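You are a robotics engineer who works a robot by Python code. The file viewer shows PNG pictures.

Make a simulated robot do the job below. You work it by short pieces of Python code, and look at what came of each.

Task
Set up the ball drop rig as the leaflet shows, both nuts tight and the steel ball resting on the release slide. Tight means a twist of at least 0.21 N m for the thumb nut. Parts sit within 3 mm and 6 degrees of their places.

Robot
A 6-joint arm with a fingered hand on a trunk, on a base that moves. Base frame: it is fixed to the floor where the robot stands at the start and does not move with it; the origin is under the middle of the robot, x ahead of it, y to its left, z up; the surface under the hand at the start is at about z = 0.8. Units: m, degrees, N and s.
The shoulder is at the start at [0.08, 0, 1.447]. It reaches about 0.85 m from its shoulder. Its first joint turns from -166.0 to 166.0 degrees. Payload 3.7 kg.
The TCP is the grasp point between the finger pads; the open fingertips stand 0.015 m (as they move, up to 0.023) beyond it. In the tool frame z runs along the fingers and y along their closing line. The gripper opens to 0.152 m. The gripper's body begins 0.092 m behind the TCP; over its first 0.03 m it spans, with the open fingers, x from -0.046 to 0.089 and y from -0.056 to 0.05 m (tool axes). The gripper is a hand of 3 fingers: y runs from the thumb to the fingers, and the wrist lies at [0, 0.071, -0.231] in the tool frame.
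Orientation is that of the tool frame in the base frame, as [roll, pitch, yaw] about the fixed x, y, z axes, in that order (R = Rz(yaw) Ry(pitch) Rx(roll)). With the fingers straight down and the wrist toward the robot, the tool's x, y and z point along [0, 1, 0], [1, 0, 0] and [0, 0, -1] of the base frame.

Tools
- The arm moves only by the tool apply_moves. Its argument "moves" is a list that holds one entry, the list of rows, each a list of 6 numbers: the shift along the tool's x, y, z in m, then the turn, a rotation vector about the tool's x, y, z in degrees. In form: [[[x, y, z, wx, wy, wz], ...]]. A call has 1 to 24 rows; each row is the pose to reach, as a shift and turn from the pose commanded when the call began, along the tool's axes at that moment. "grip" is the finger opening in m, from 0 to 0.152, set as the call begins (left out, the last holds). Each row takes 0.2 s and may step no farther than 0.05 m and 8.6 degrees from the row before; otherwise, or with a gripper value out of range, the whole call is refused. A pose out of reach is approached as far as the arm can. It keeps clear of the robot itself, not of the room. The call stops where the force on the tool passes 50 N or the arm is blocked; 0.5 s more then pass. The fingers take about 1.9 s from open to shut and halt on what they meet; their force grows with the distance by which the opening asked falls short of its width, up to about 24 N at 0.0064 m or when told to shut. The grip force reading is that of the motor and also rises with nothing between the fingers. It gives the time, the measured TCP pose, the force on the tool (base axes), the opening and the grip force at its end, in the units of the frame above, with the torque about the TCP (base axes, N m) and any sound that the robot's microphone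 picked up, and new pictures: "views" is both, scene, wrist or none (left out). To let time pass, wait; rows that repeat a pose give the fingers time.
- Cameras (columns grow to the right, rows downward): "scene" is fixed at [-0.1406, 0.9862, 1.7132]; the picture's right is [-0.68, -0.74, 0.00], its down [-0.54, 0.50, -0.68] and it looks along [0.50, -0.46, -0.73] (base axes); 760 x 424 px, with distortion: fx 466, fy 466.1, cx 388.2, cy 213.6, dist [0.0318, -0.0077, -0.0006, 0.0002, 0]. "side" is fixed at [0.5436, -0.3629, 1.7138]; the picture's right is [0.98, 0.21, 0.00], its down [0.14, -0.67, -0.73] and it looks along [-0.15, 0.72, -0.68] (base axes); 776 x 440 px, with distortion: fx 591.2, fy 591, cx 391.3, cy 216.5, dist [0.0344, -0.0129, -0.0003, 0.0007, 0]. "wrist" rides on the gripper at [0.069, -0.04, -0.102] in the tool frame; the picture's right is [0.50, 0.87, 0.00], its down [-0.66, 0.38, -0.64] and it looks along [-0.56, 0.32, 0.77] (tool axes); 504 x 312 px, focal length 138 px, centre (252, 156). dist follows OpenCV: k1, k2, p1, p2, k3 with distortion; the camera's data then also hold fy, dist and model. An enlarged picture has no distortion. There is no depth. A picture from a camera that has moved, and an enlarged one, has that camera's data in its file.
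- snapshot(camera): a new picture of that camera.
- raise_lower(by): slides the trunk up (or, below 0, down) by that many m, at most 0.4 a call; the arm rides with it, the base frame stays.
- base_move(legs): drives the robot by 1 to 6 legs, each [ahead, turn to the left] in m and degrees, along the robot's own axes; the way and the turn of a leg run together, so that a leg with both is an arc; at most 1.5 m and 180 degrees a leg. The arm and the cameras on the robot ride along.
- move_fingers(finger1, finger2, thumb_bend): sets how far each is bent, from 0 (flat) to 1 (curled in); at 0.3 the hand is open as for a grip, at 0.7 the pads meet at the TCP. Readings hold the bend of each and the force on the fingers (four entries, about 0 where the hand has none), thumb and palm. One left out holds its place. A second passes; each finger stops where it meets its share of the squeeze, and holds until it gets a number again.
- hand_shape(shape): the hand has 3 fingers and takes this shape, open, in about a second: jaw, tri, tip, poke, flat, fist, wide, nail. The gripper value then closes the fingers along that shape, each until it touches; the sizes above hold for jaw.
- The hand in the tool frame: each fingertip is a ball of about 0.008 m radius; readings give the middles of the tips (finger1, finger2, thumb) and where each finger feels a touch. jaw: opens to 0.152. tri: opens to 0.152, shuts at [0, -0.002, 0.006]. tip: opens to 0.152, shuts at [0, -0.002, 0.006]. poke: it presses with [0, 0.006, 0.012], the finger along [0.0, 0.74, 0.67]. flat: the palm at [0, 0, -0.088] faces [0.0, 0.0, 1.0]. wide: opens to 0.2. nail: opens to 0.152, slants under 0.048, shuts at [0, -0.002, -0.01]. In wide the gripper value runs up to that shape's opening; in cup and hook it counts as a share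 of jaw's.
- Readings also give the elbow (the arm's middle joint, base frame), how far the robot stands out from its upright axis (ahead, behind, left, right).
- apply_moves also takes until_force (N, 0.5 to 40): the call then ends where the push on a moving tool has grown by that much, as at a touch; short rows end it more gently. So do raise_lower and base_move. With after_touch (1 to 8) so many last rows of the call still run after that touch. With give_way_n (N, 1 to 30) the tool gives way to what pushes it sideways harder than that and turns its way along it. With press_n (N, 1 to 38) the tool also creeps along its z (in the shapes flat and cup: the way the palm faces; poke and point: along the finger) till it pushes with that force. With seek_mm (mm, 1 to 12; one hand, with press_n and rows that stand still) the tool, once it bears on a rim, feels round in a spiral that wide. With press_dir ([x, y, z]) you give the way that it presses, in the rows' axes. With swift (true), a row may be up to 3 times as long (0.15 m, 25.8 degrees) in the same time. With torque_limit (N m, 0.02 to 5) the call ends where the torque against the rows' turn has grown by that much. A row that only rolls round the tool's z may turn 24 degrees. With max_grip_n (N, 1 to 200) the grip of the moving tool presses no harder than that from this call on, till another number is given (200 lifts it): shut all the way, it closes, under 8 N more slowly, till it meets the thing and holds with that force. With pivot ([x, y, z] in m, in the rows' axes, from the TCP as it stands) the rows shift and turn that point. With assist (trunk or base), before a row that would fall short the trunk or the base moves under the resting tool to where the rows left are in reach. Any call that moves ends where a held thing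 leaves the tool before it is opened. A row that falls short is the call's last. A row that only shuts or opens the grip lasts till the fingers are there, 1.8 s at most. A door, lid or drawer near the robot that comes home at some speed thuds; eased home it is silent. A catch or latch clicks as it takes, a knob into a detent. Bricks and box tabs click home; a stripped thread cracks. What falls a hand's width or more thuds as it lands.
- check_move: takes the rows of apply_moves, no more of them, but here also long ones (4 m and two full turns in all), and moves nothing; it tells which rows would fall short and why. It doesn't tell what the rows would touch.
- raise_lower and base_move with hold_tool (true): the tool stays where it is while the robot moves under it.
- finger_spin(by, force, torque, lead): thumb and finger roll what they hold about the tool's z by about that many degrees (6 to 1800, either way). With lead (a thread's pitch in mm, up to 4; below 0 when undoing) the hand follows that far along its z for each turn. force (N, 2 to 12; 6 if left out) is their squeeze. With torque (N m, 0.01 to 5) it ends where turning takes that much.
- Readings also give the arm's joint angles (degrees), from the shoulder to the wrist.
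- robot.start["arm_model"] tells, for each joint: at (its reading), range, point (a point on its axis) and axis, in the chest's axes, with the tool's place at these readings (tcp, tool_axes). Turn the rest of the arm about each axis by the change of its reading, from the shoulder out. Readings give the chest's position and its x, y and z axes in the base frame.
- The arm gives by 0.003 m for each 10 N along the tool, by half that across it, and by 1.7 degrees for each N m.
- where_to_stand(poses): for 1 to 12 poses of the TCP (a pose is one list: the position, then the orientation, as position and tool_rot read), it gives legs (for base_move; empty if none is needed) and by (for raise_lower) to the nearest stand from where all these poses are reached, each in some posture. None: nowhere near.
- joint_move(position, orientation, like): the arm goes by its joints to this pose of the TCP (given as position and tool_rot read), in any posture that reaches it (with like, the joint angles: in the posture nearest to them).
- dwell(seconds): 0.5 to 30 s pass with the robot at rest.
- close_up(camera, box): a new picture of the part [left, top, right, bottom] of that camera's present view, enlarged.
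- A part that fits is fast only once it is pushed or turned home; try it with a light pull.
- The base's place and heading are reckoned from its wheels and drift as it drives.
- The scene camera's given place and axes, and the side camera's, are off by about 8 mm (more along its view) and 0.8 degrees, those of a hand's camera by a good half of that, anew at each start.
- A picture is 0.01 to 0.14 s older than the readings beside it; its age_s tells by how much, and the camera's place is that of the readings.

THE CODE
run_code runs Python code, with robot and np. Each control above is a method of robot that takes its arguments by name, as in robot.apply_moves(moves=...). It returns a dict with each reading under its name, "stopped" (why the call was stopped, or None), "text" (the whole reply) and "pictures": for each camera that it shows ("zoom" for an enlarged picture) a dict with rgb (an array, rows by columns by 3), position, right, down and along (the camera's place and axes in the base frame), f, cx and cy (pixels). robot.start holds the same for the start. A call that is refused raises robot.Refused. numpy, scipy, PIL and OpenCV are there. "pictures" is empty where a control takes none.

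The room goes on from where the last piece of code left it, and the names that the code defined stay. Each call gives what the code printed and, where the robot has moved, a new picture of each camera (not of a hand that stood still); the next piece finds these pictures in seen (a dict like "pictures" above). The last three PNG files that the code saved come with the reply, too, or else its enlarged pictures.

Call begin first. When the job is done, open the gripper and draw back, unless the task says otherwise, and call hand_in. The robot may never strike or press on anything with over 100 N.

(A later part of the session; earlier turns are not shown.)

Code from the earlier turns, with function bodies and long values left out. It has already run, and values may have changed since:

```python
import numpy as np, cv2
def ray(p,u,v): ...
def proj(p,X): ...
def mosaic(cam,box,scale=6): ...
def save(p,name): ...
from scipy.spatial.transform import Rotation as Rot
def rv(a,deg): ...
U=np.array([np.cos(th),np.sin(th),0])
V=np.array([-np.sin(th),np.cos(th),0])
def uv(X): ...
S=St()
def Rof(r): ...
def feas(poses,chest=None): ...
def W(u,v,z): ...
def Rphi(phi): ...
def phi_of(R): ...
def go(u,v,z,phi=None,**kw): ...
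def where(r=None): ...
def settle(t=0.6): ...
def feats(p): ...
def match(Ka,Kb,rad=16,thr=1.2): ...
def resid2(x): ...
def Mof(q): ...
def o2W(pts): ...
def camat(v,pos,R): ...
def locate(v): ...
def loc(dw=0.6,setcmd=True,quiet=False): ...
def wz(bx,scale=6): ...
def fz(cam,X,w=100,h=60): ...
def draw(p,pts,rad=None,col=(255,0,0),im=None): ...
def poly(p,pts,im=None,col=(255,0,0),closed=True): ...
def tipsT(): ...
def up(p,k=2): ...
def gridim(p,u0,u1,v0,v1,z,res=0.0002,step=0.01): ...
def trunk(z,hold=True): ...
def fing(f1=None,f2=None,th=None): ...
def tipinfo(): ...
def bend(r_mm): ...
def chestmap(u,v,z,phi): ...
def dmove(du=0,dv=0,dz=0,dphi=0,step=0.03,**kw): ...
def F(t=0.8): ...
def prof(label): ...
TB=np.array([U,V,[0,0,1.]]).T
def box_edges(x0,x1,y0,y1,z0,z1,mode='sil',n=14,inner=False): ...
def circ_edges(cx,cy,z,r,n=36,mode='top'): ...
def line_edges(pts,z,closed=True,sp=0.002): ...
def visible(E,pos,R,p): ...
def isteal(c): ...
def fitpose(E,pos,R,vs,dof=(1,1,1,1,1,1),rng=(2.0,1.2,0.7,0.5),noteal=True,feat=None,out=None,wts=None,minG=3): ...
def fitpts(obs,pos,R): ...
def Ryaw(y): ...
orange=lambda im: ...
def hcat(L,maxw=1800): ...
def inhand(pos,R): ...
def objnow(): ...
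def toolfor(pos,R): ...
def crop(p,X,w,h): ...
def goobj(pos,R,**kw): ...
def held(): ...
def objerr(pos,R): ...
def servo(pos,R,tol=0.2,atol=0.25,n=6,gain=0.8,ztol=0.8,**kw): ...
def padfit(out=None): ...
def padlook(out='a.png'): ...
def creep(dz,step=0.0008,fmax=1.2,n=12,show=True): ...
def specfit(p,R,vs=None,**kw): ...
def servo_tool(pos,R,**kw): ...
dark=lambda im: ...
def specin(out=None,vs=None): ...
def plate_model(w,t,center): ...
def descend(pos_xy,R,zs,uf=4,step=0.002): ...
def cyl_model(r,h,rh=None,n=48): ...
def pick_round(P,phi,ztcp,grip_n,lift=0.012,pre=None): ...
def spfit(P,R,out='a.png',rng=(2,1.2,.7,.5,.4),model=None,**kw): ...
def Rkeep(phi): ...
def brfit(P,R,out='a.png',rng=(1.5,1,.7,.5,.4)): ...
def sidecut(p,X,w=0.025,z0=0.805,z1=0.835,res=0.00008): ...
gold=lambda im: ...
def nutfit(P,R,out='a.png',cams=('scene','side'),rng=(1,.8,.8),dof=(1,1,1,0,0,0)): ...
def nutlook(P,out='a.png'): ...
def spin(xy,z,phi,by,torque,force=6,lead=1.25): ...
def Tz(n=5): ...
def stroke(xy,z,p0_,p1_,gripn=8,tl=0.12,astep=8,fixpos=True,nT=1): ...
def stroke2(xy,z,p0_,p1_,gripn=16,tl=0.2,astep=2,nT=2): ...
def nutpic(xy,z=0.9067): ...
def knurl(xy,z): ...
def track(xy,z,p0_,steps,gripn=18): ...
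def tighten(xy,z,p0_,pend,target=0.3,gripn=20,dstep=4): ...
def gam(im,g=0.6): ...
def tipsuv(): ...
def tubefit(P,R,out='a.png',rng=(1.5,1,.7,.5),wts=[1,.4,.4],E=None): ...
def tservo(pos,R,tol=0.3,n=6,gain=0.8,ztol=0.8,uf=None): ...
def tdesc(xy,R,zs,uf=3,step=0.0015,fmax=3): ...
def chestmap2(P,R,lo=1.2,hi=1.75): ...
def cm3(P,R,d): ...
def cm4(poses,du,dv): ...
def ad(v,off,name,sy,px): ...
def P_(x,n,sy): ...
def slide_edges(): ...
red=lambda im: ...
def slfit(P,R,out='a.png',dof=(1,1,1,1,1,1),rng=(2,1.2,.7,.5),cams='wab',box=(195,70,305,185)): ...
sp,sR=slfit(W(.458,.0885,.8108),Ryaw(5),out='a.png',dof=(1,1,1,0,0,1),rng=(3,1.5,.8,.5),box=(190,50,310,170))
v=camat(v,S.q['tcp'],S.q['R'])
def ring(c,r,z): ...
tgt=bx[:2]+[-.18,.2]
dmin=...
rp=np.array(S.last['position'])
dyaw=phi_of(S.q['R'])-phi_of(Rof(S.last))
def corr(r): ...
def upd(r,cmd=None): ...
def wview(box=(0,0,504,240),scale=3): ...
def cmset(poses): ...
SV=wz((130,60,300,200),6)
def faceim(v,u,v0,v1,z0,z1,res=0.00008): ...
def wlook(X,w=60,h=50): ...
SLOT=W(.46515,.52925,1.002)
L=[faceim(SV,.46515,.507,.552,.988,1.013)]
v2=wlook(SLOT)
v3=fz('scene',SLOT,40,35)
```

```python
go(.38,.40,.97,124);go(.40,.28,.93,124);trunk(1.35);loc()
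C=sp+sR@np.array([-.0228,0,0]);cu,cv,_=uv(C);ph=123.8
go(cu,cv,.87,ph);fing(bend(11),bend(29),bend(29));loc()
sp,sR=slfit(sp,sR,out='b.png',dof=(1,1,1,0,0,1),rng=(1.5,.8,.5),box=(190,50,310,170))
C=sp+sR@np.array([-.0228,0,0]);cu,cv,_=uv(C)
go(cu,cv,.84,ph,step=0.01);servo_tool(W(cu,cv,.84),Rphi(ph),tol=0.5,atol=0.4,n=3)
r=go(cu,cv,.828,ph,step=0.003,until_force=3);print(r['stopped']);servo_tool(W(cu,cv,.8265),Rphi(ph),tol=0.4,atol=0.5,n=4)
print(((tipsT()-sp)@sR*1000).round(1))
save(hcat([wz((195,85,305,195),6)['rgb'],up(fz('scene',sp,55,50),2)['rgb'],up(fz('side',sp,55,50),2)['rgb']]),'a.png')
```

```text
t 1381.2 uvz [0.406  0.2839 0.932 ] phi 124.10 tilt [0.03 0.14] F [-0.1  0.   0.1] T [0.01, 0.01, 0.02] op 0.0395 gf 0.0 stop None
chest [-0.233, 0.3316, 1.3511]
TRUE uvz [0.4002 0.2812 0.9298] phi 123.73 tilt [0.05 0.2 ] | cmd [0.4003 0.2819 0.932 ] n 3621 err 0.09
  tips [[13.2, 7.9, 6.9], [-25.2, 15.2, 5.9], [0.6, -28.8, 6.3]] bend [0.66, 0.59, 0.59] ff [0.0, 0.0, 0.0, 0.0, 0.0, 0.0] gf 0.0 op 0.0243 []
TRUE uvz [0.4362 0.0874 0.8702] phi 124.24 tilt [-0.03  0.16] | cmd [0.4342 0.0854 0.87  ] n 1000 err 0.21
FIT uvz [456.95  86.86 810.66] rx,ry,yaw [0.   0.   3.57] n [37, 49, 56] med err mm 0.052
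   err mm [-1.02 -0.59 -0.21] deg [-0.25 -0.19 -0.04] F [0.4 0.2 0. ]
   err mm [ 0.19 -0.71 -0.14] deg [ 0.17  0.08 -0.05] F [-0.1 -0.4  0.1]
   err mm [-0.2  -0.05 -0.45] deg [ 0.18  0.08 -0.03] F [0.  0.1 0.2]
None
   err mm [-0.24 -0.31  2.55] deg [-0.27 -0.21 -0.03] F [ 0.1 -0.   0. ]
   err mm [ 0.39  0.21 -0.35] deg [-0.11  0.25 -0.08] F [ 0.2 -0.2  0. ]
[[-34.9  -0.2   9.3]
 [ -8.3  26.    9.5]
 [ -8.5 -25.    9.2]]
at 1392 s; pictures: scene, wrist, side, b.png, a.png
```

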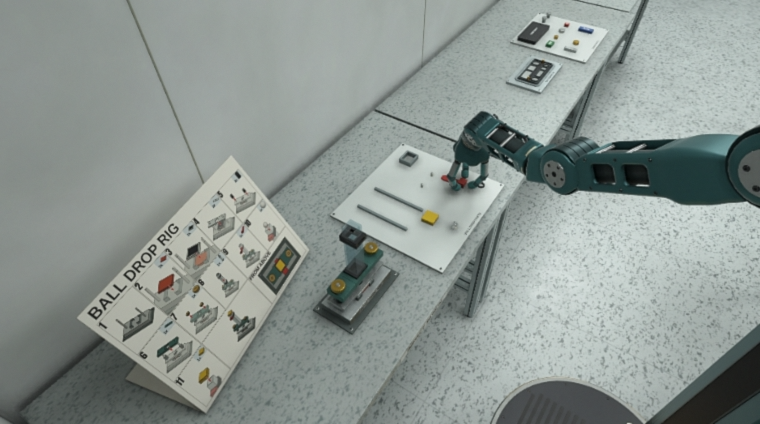

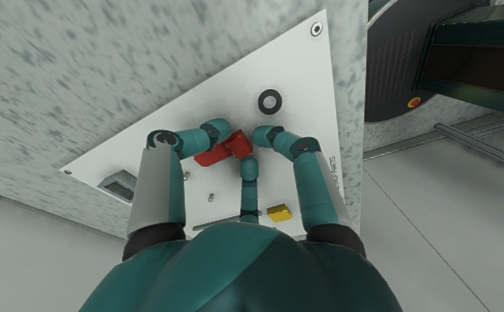

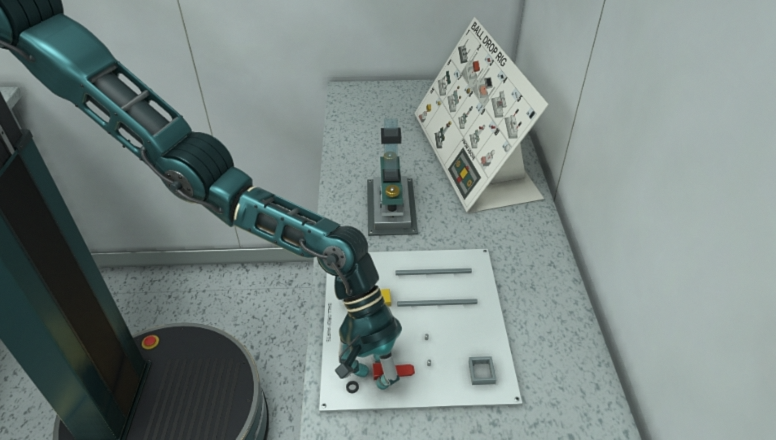

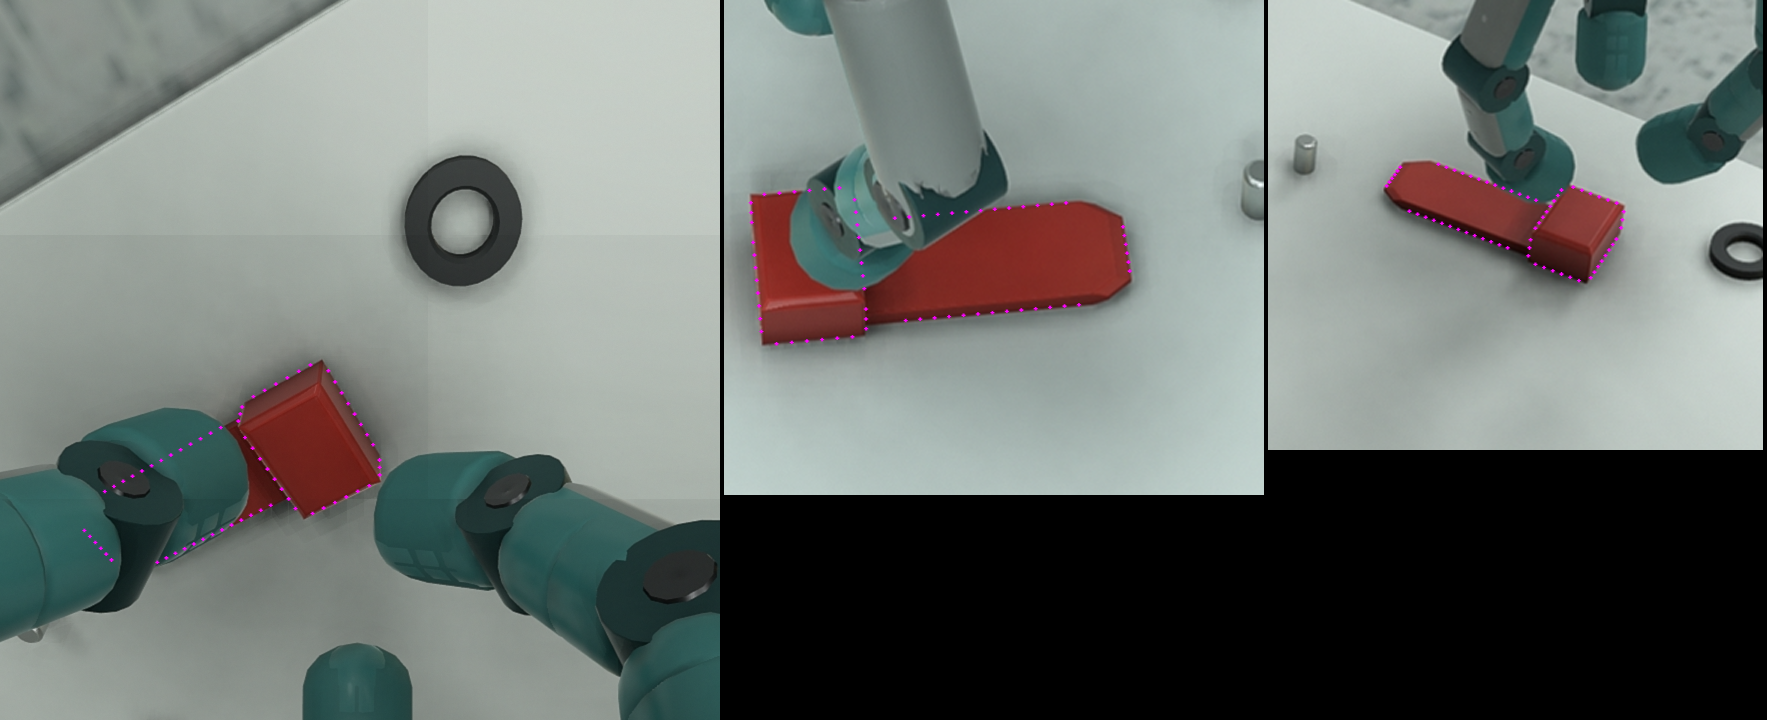

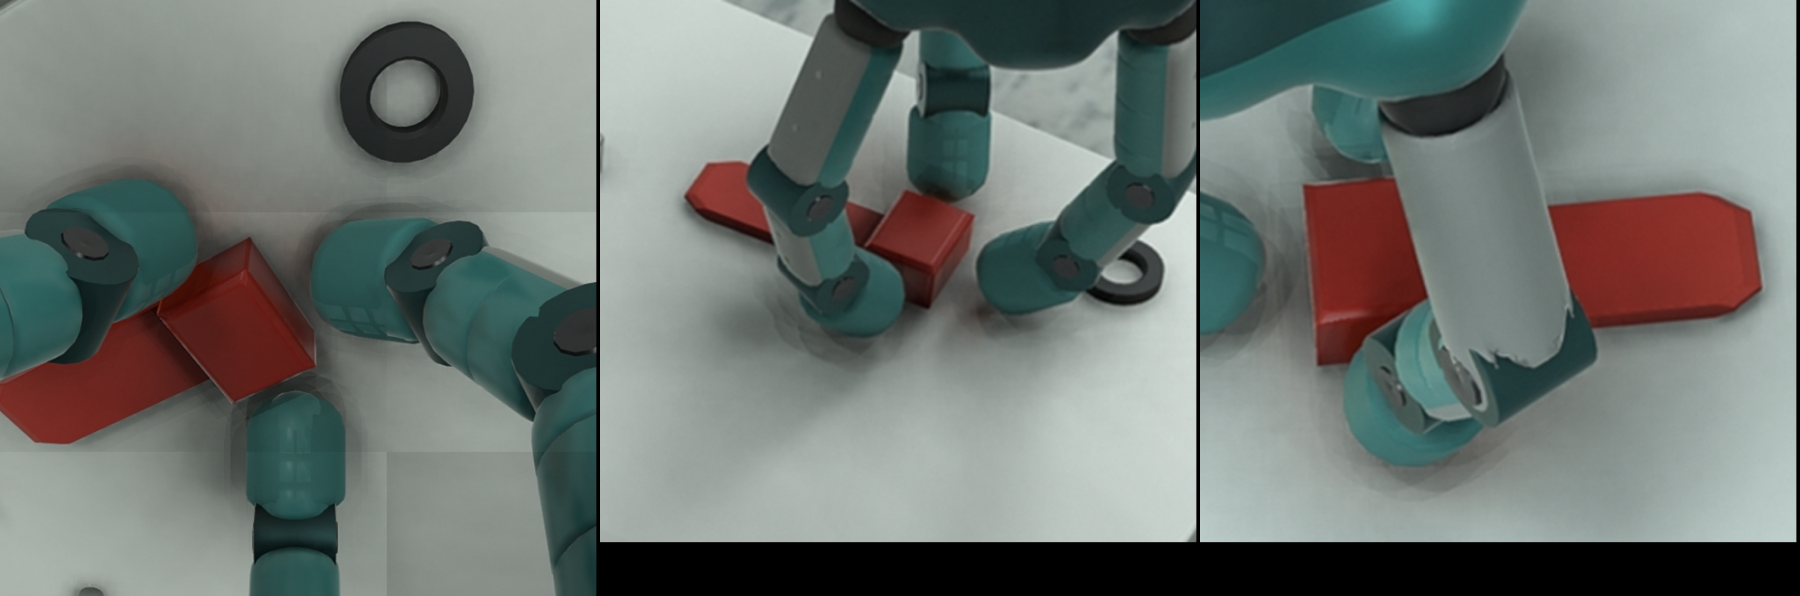

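```python
def tipsO(): return ((tipsT()-sp)@sR*1000).round(1).tolist()
dmove(dz=-0.0012);loc(0.5);print(F(0.5).round(1))
fing(bend(5),bend(24.3),bend(24.3));print(tipsO(),F(0.5).round(1))
fing(bend(3.5),bend(22.5),bend(22.8));print(tipsO(),F(0.5).round(1))
fing(bend(2.5),bend(20.3),bend(21));print(tipsO(),F(0.5).round(1),S.last['finger forces'])
save(wz((195,85,305,195),6)['rgb'],'b.png')
dmove(dz=0.008,step=0.002);loc(0.6);tipinfo()
p_,R_=slfit(sp+[0,0,.0075],sR,out='a.png',rng=(2.5,1.5,.8,.5),box=(180,85,290,195))
```

```text
TRUE uvz [0.4347 0.0854 0.8247] phi 123.75 tilt [-0.2  -0.14] | cmd [0.4346 0.0857 0.8249] n 652 err 0.27
[ 0.2 -0.6  0.2]
  tips [[6.0, 3.0, 5.8], [-22.4, 13.1, 5.5], [-0.7, -25.2, 6.1]] bend [0.71, 0.61, 0.61] ff [0.0, 0.0, 0.0, 0.0, 0.1, 0.0] gf 0.0 op 0.0145 []
[[-29.0, -0.5, 8.3], [-9.5, 22.5, 8.5], [-9.0, -21.5, 8.0]] [-0.1  0.1 -0.4]
  tips [[2.9, 1.7, 1.9], [-21.3, 12.8, 6.6], [0.1, -23.3, 5.9]] bend [0.73, 0.62, 0.63] ff [0.6, 1.1, 0.0, 0.0, 1.3, 0.1] gf 1.8 op 0.0103 [('touch', [[-0.0032, -0.0024, 0.0046], [-0.0175, 0.0056, 0.0069], [-0.0038, -0.0171, 0.0065]])]
[[-25.6, -0.1, 12.2], [-10.3, 21.7, 7.4], [-10.7, -20.3, 8.2]] [-0.3  0.1  0.5]
  tips [[2.0, 0.5, 1.6], [-18.6, 11.1, 6.8], [-0.2, -22.1, 6.4]] bend [0.73, 0.62, 0.63] ff [1.6, 4.6, 0.0, 0.0, 5.0, 0.1] gf 5.7 op 0.0091 [('touch', [[-0.003, -0.0023, 0.0053], [-0.0167, 0.0059, 0.007], [-0.0028, -0.0173, 0.0056]])]
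[[-24.3, -0.7, 12.5], [-11.8, 18.9, 7.2], [-11.0, -19.1, 7.7]] [-0.5 -0.   0.1] [1.7, 4.4, 0.1, 0.0, 5.0, 0.0]
TRUE uvz [0.4347 0.0846 0.8327] phi 123.72 tilt [-0.27 -0.13] | cmd [0.4347 0.0854 0.8327] n 712 err 0.24
  tips [[2.0, 0.5, 1.6], [-20.6, 11.5, 7.2], [-0.2, -22.1, 6.4]] bend [0.73, 0.62, 0.63] ff [2.0, 4.4, 0.0, 0.1, 5.0, 0.0] gf 5.7 op 0.0088 [('touch', [[-0.0028, -0.0017, 0.0035], [-0.0162, 0.0062, 0.0069], [-0.0028, -0.0157, 0.0054]])]
FIT uvz [457.67  86.79 817.66] rx,ry,yaw [-0.18  1.29  1.85] n [29, 26, 27] med err mm 0.073
at 1400 s; pictures: scene, wrist, side, b.png, a.png
```

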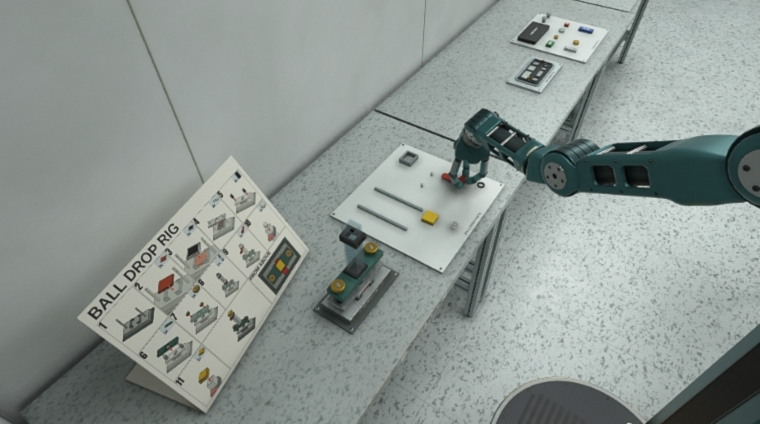

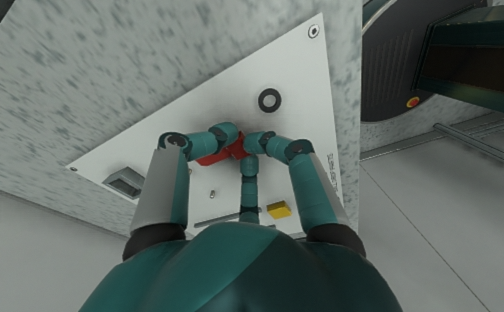

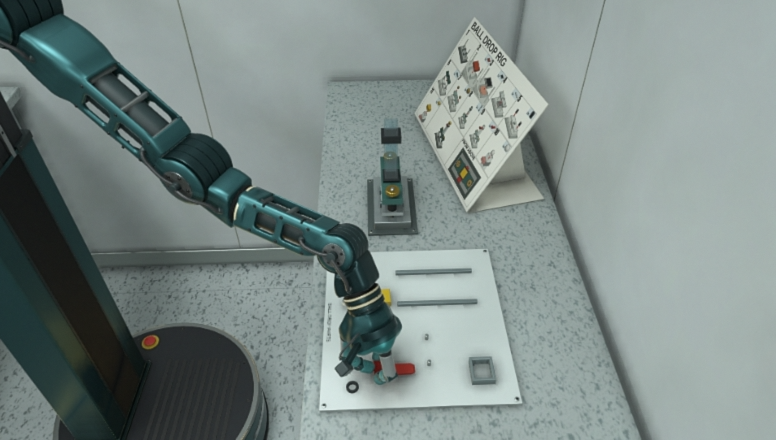

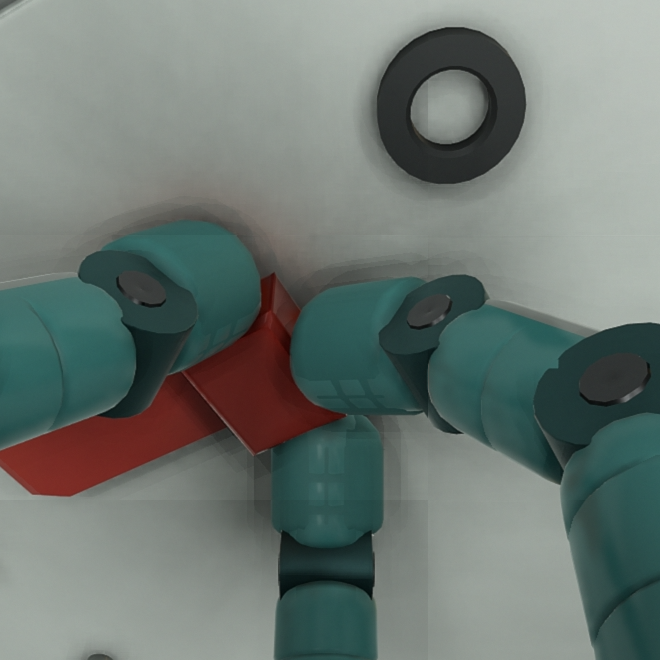

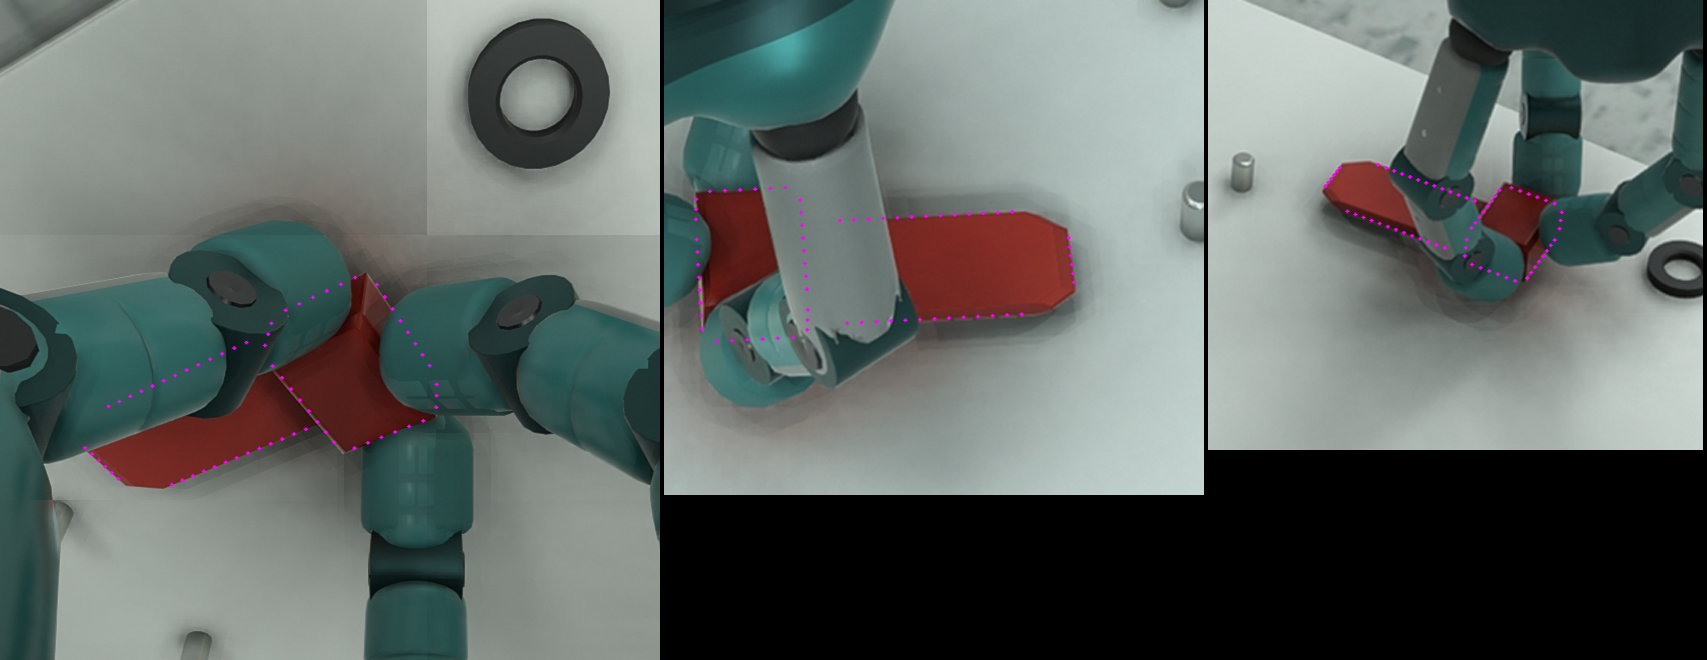

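```python
fing(f2=bend(19.2),th=bend(20));loc(0.5)
p_,R_=slfit(p_,R_,out='b.png',rng=(1.5,.8,.5),box=(180,85,290,195));inhand(p_,R_);print(S.obj[0]*1000)
dmove(dz=0.04,step=0.008)
go(.40,.28,.93,122,step=0.02);trunk(1.44);loc();tipinfo()
go(.375,.42,1.0,122,step=0.02)
SZ=1.0006
goobj(W(.400,.5294,SZ),Ryaw(0),step=0.015);loc();tipinfo()
p_,R_=objnow();print(uv(p_))
p_,R_=slfit(p_,R_,out='a.png',rng=(1.5,.8,.5),box=(170,100,280,200))
```

```text
tips [[1.9, 1.5, 2.4], [-18.1, 9.9, 6.6], [0.2, -23.3, 6.2]] bend [0.73, 0.63, 0.62] ff [2.6, 5.3, 0.0, 0.0, 5.2, 0.1] gf 6.3 op 0.0102 [('touch', [[-0.0033, -0.0018, 0.0052], [-0.0153, 0.0045, 0.0065], [-0.0027, -0.0176, 0.0054]])]
TRUE uvz [0.4346 0.0846 0.8325] phi 123.73 tilt [-0.26 -0.13] | cmd [0.4347 0.0846 0.8327] n 737 err 0.28
FIT uvz [458.33  86.03 817.94] rx,ry,yaw [-0.01 -1.61  5.5 ] n [32, 26, 29] med err mm 0.069
[-20.5717 -11.9955  14.5018]
t 1407.6 uvz [0.4058 0.2816 0.9305] phi 122.60 tilt [-0.11 -0.19] F [-0.5 -0.2 -0.2] T [-0.01, 0.03, 0.0] op 0.0084 gf 7.0 stop None
chest [-0.2327, 0.3319, 1.4387]
TRUE uvz [0.3999 0.2795 0.93  ] phi 122.24 tilt [-0.13 -0.1 ] | cmd [0.4001 0.2796 0.9305] n 2203 err 0.10
  tips [[2.7, 1.9, 1.1], [-19.6, 10.4, 7.1], [0.5, -20.8, 7.3]] bend [0.73, 0.62, 0.64] ff [0.7, 6.4, 0.0, 0.1, 6.5, 0.0] gf 7.2 op 0.0084 [('touch', [[-0.0029, -0.0024, 0.0049], [-0.0159, 0.0058, 0.0071], [-0.0027, -0.0159, 0.0073]])]
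TRUE uvz [0.3776 0.5291 1.0159] phi 118.23 tilt [-1.58  0.16] | cmd [0.3767 0.5303 1.0159] n 4374 err 0.13
  tips [[2.7, 1.9, 1.1], [-19.6, 10.4, 7.1], [-0.3, -21.9, 5.7]] bend [0.73, 0.62, 0.64] ff [0.6, 6.6, 0.0, 0.0, 6.7, 0.1] gf 6.6 op 0.0084 [('touch', [[-0.0031, -0.0015, 0.0049], [-0.016, 0.0059, 0.0072], [-0.0028, -0.0151, 0.0076]])]
[0.401  0.5283 1.0007]
FIT uvz [ 400.1   530.28 1000.7 ] rx,ry,yaw [ 1.97  0.61 -1.55] n [14, 8, 25] med err mm 0.050
at 1413 s; pictures: scene, wrist, side, b.png, a.png
```

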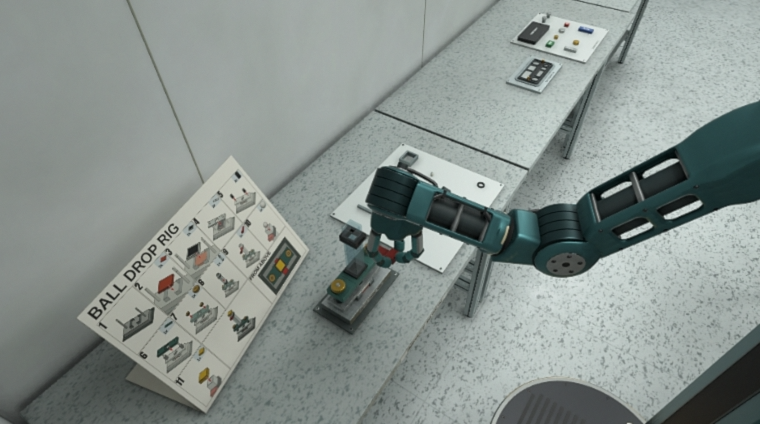

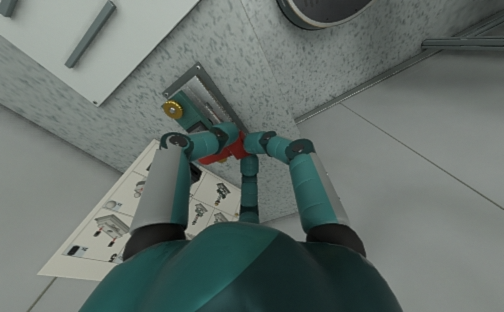

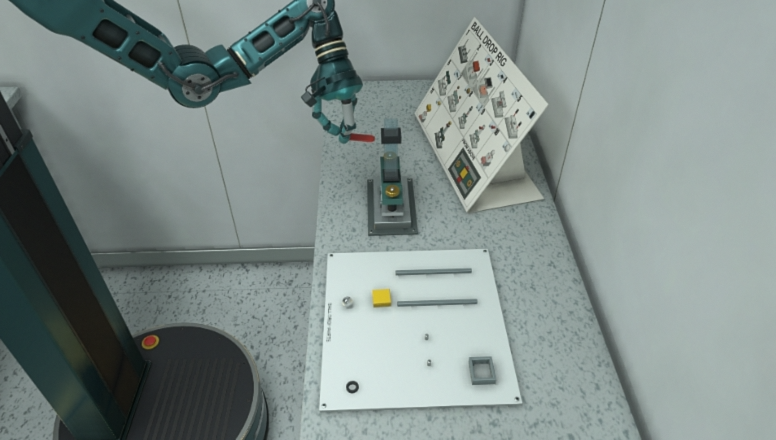

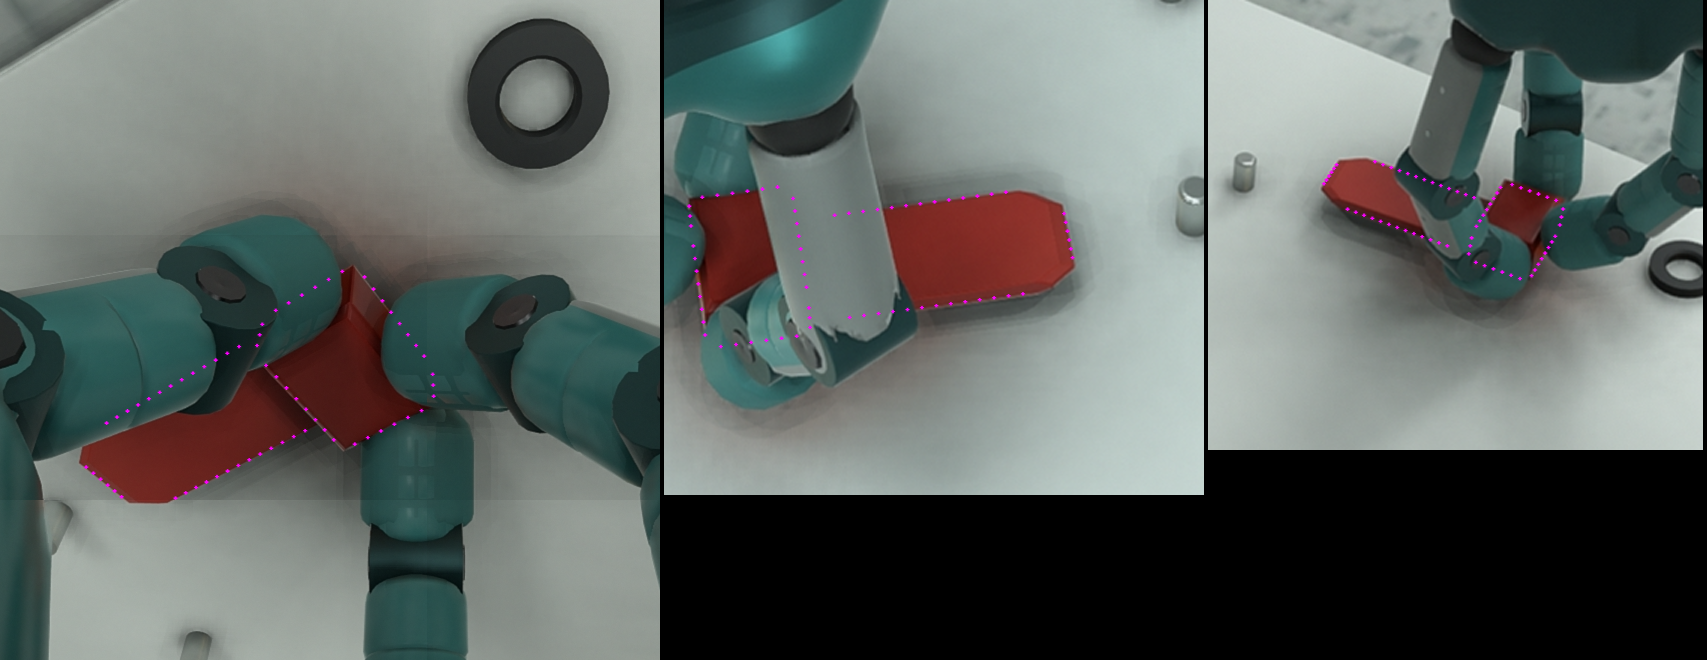

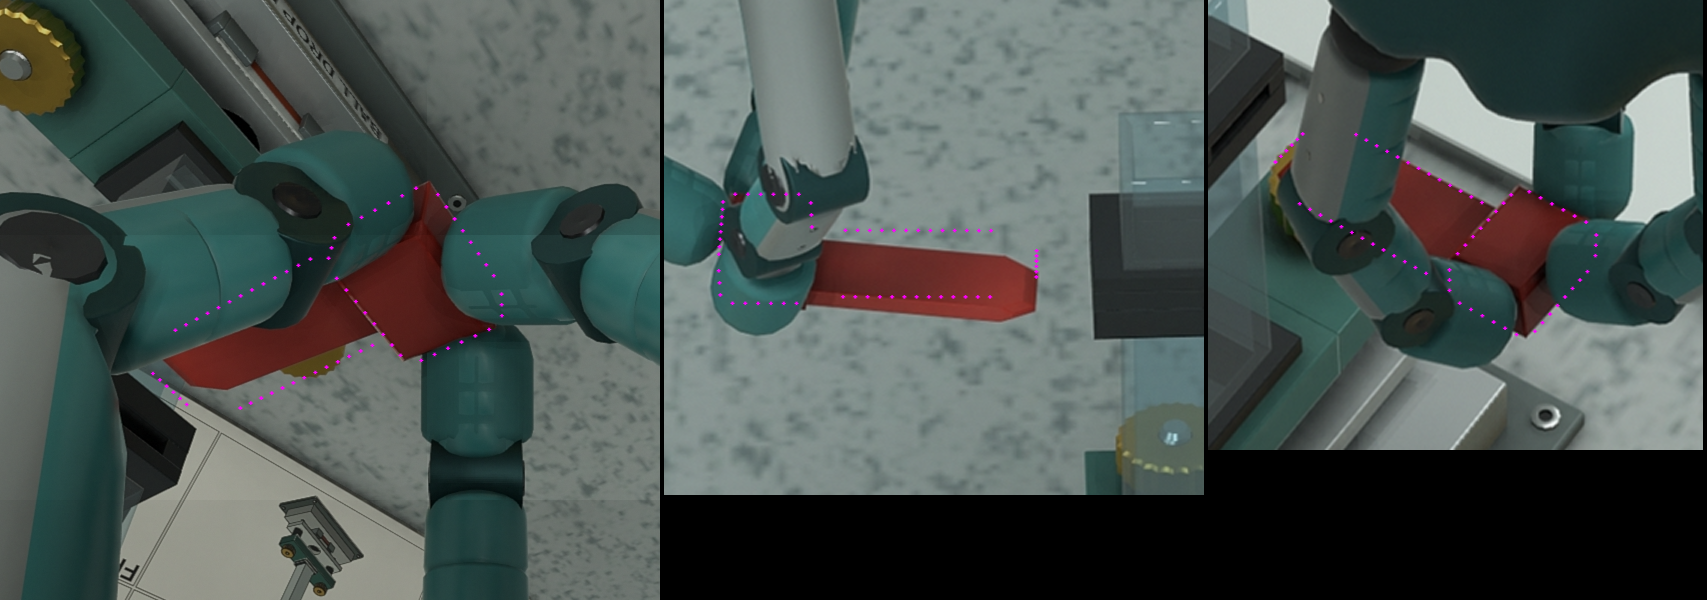

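```python
def Reul(rx,ry,yaw): return TB@Rot.from_euler('xyz',[rx,ry,yaw],degrees=True).as_matrix()
p_,R_=slfit(W(.4003,.529,1.0),Reul(0,4,-3),out='a.png',rng=(4,3,2,1.2,.8,.5),box=(170,100,280,200))
settle(3);loc(0.5);tipinfo()
p_,R_=slfit(p_,R_,out='b.png',rng=(1.2,.8,.5),box=(170,100,280,200))
```

```text
FIT uvz [400.12 528.94 998.98] rx,ry,yaw [ 0.75  4.52 -3.03] n [28, 32, 23] med err mm 0.073
TRUE uvz [0.3776 0.529  1.0159] phi 118.23 tilt [-1.59  0.17] | cmd [0.3776 0.5291 1.0159] n 4245 err 0.13
  tips [[2.7, 1.9, 1.1], [-19.6, 10.4, 7.1], [-0.3, -21.9, 5.7]] bend [0.73, 0.62, 0.64] ff [0.6, 6.5, 0.0, 0.0, 6.8, 0.0] gf 7.0 op 0.0084 [('touch', [[-0.0026, -0.0029, 0.0054], [-0.016, 0.0057, 0.0065], [-0.0025, -0.016, 0.0071]])]
FIT uvz [400.05 529.18 999.28] rx,ry,yaw [ 1.76  4.84 -3.73] n [28, 33, 24] med err mm 0.077
at 1417 s; pictures: scene, wrist, side, a.png, b.png
```

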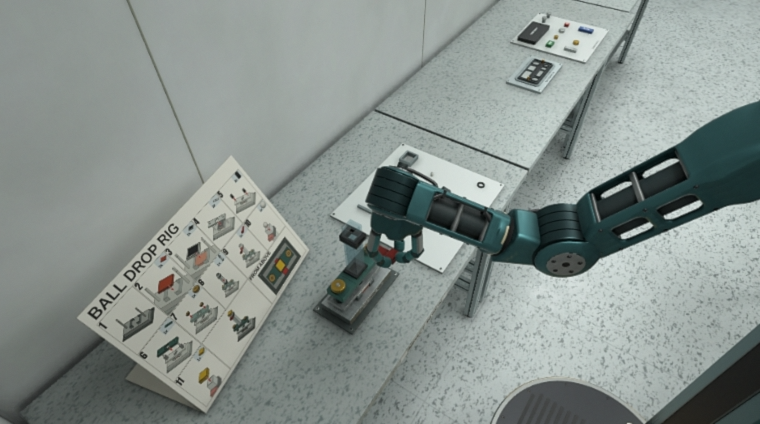

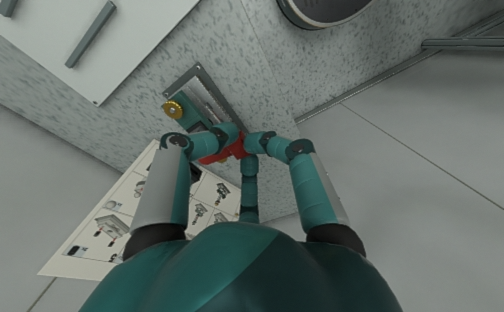

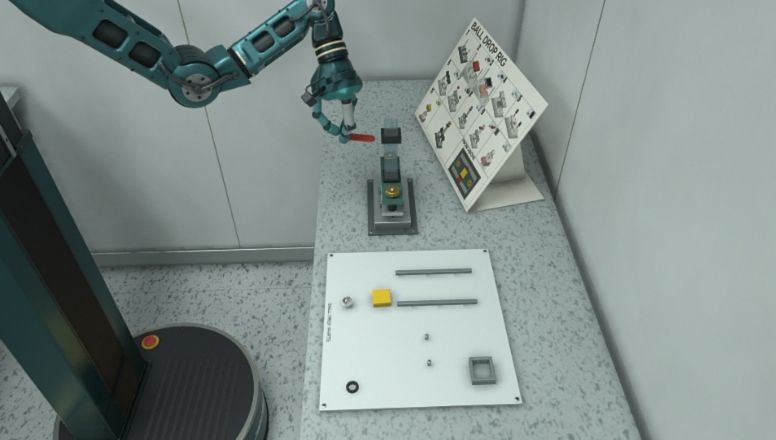

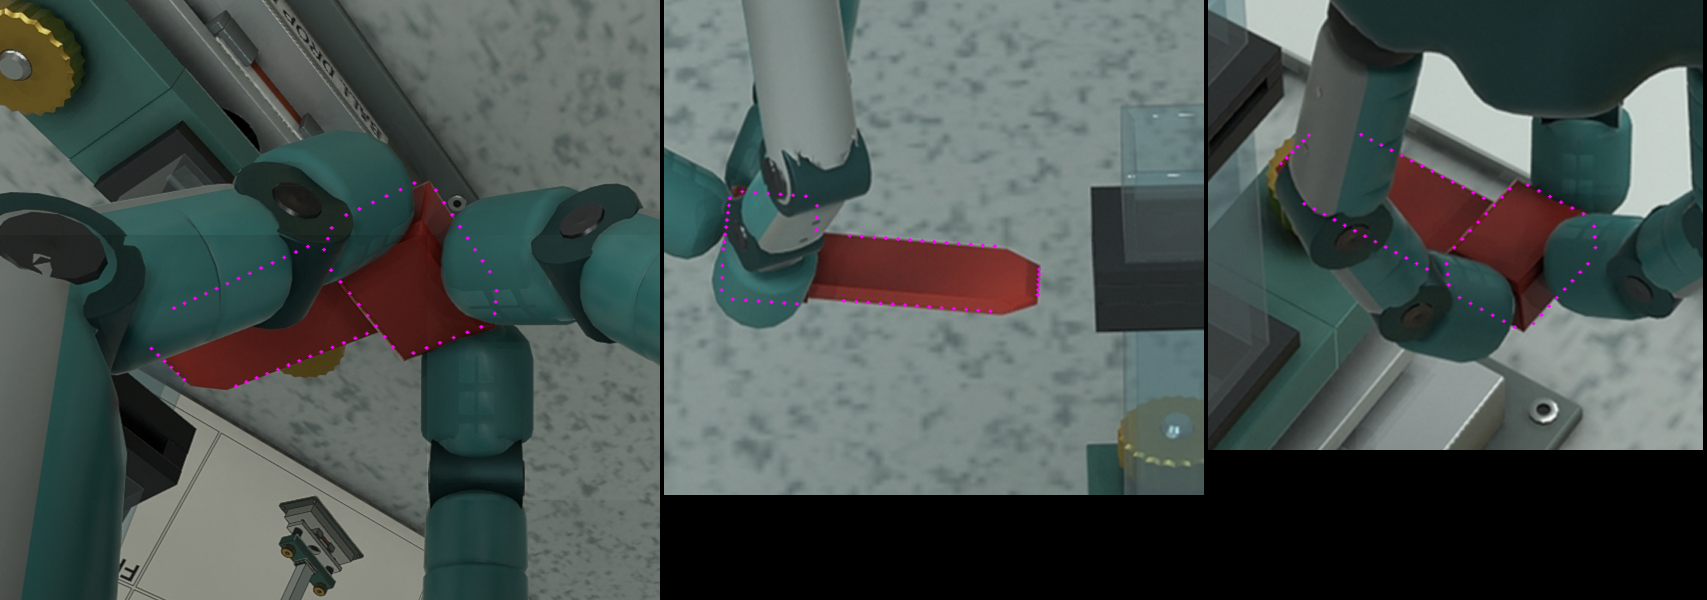

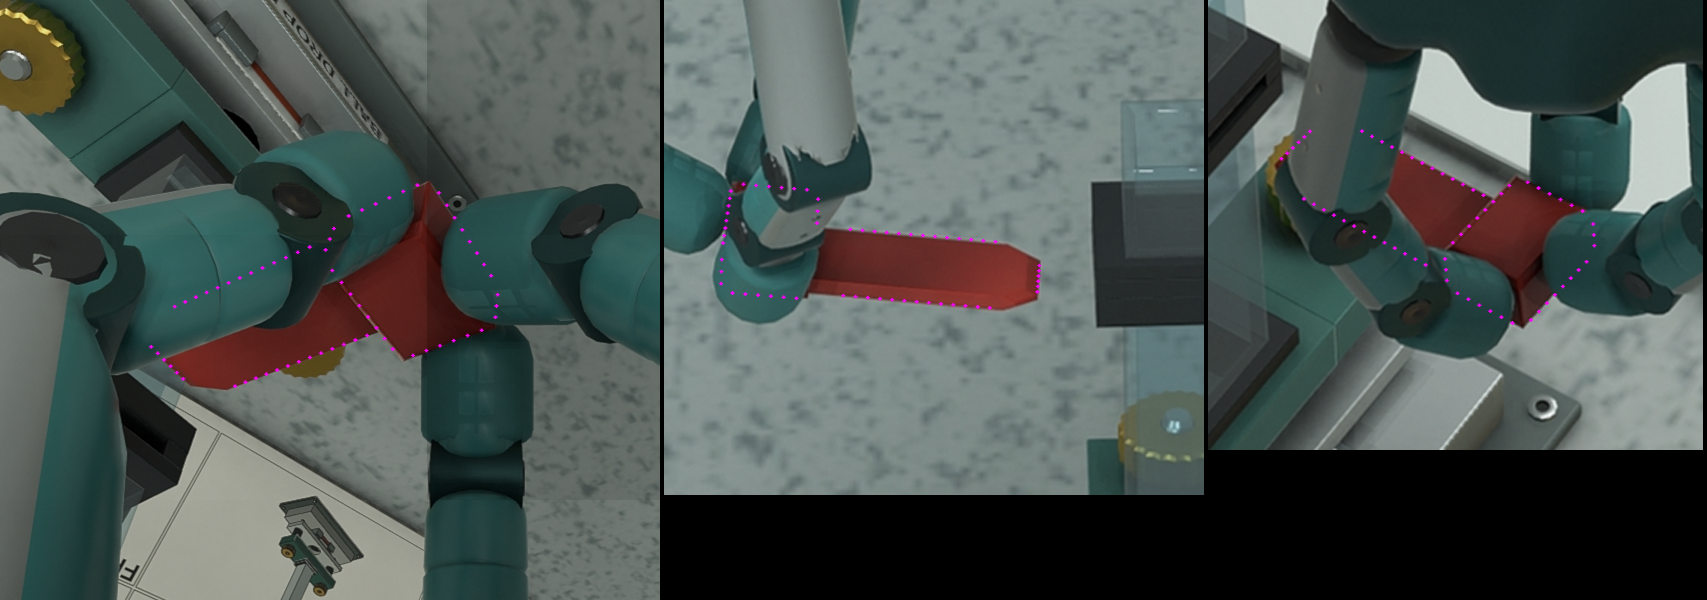

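```python
from scipy.spatial import ConvexHull
def hull_edges(Vs,sp=0.002):
    Vs=np.array(Vs,float);H=ConvexHull(Vs);ed={}
    for s,eq in zip(H.simplices,H.equations):
        for i in range(3): ed.setdefault(tuple(sorted((s[i],s[(i+1)%3]))),[]).append(eq[:3])
    E=[]
    for (i,j),(n0,n1) in ed.items():
        if n0@n1>0.9999: continue
        L=np.linalg.norm(Vs[j]-Vs[i])
        if L<0.003: continue
        m=max(2,int(L/sp))
        for t in (np.arange(m)+.5)/m: E.append(np.r_[Vs[i]+(Vs[j]-Vs[i])*(0.06+.88*t),(Vs[j]-Vs[i])/L,n0,n1,0])
    return np.array(E)
def slide_model(bw=.0105,bt=.004,cl=.046,bl=.052,tw=.007,tb=.0012,hw=.013,hh=.012):
    b=hull_edges([(x,s*w,z) for s in (-1,1) for x,w,z in [(0,bw,0),(0,bw,bt),(cl,bw,0),(cl,bw,bt),(bl,tw,tb),(bl,tw,bt-tb)]]);b=b[b[:,0]>.003]
    h=box_edges(-.02,0,-hw,hw,0,hh,'sil');h=h[~((abs(h[:,0])<1e-6)&(h[:,2]<.005)&(abs(h[:,1])<.011))]
    return np.vstack([b,h])
ES=slide_model()
def toTool(v):
    q=dict(v);R=S.q['R'];q['position']=R.T@(v['position']-S.q['tcp'])
    for k in ('right','down','along'): q[k]=R.T@v[k]
    return q
inhand(p_,R_)
MV=[toTool(wz((170,100,280,200),6))]
def grabviews():
    p,R=objnow();mid=p+R@np.array([.016,0,.004])
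    return [toTool(up(fz('side',mid,60,45),1.5)),toTool(up(fz('scene',mid,55,50),1.5))]
MV+=grabviews()
go(.37,.42,1.0,160,astep=4,step=0.015);loc();MV+=grabviews()
go(.40,.36,.96,95,astep=4,step=0.015);loc();MV+=grabviews();MV.append(toTool(wz((170,100,280,200),6)))
pt,Rt=fitpose(ES,S.obj[0],S.obj[1],MV,rng=(1.5,1,.7,.5),feat=red,noteal=True)
def showfit(E,pos,R,vs):
    L=[]
    for v in vs:
        im=v['rgb'].copy();e=E[visible(E,pos,R,v)]
        for c in proj(v,pos+e[:,:3]@R.T): cv2.circle(im,(int(c[0]*16),int(c[1]*16)),16,(0,255,255),-1,cv2.LINE_AA,4)
        L.append(im)
    return L
L=showfit(ES,pt,Rt,MV);save(hcat(L[:3]),'a.png');save(hcat(L[3:6]),'b.png');save(hcat(L[6:]),'c.png')
print(pt*1000,S.obj[0]*1000,Rot.from_matrix(S.obj[1].T@Rt).as_rotvec(degrees=True))
```

```text
TRUE uvz [0.3697 0.4203 1.0003] phi 159.57 tilt [ 0.11 -0.12] | cmd [0.37 0.42 1.  ] n 3658 err 0.11
TRUE uvz [0.3999 0.3612 0.961 ] phi 95.56 tilt [-0.12  0.08] | cmd [0.4  0.36 0.96] n 4565 err 0.11
FIT uvz [-22.24  -5.41  16.51] rx,ry,yaw [ 177.87   -4.11 -162.61] n [41, 59, 30, 36, 46, 65, 35, 41] med err mm 0.102
[-20.213  -10.7326  16.5108] [-20.1911 -10.7301  15.9596] [-3.8508  0.8592  0.2888]
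at 1424 s; pictures: scene, wrist, side, a.png, b.png, c.png
```

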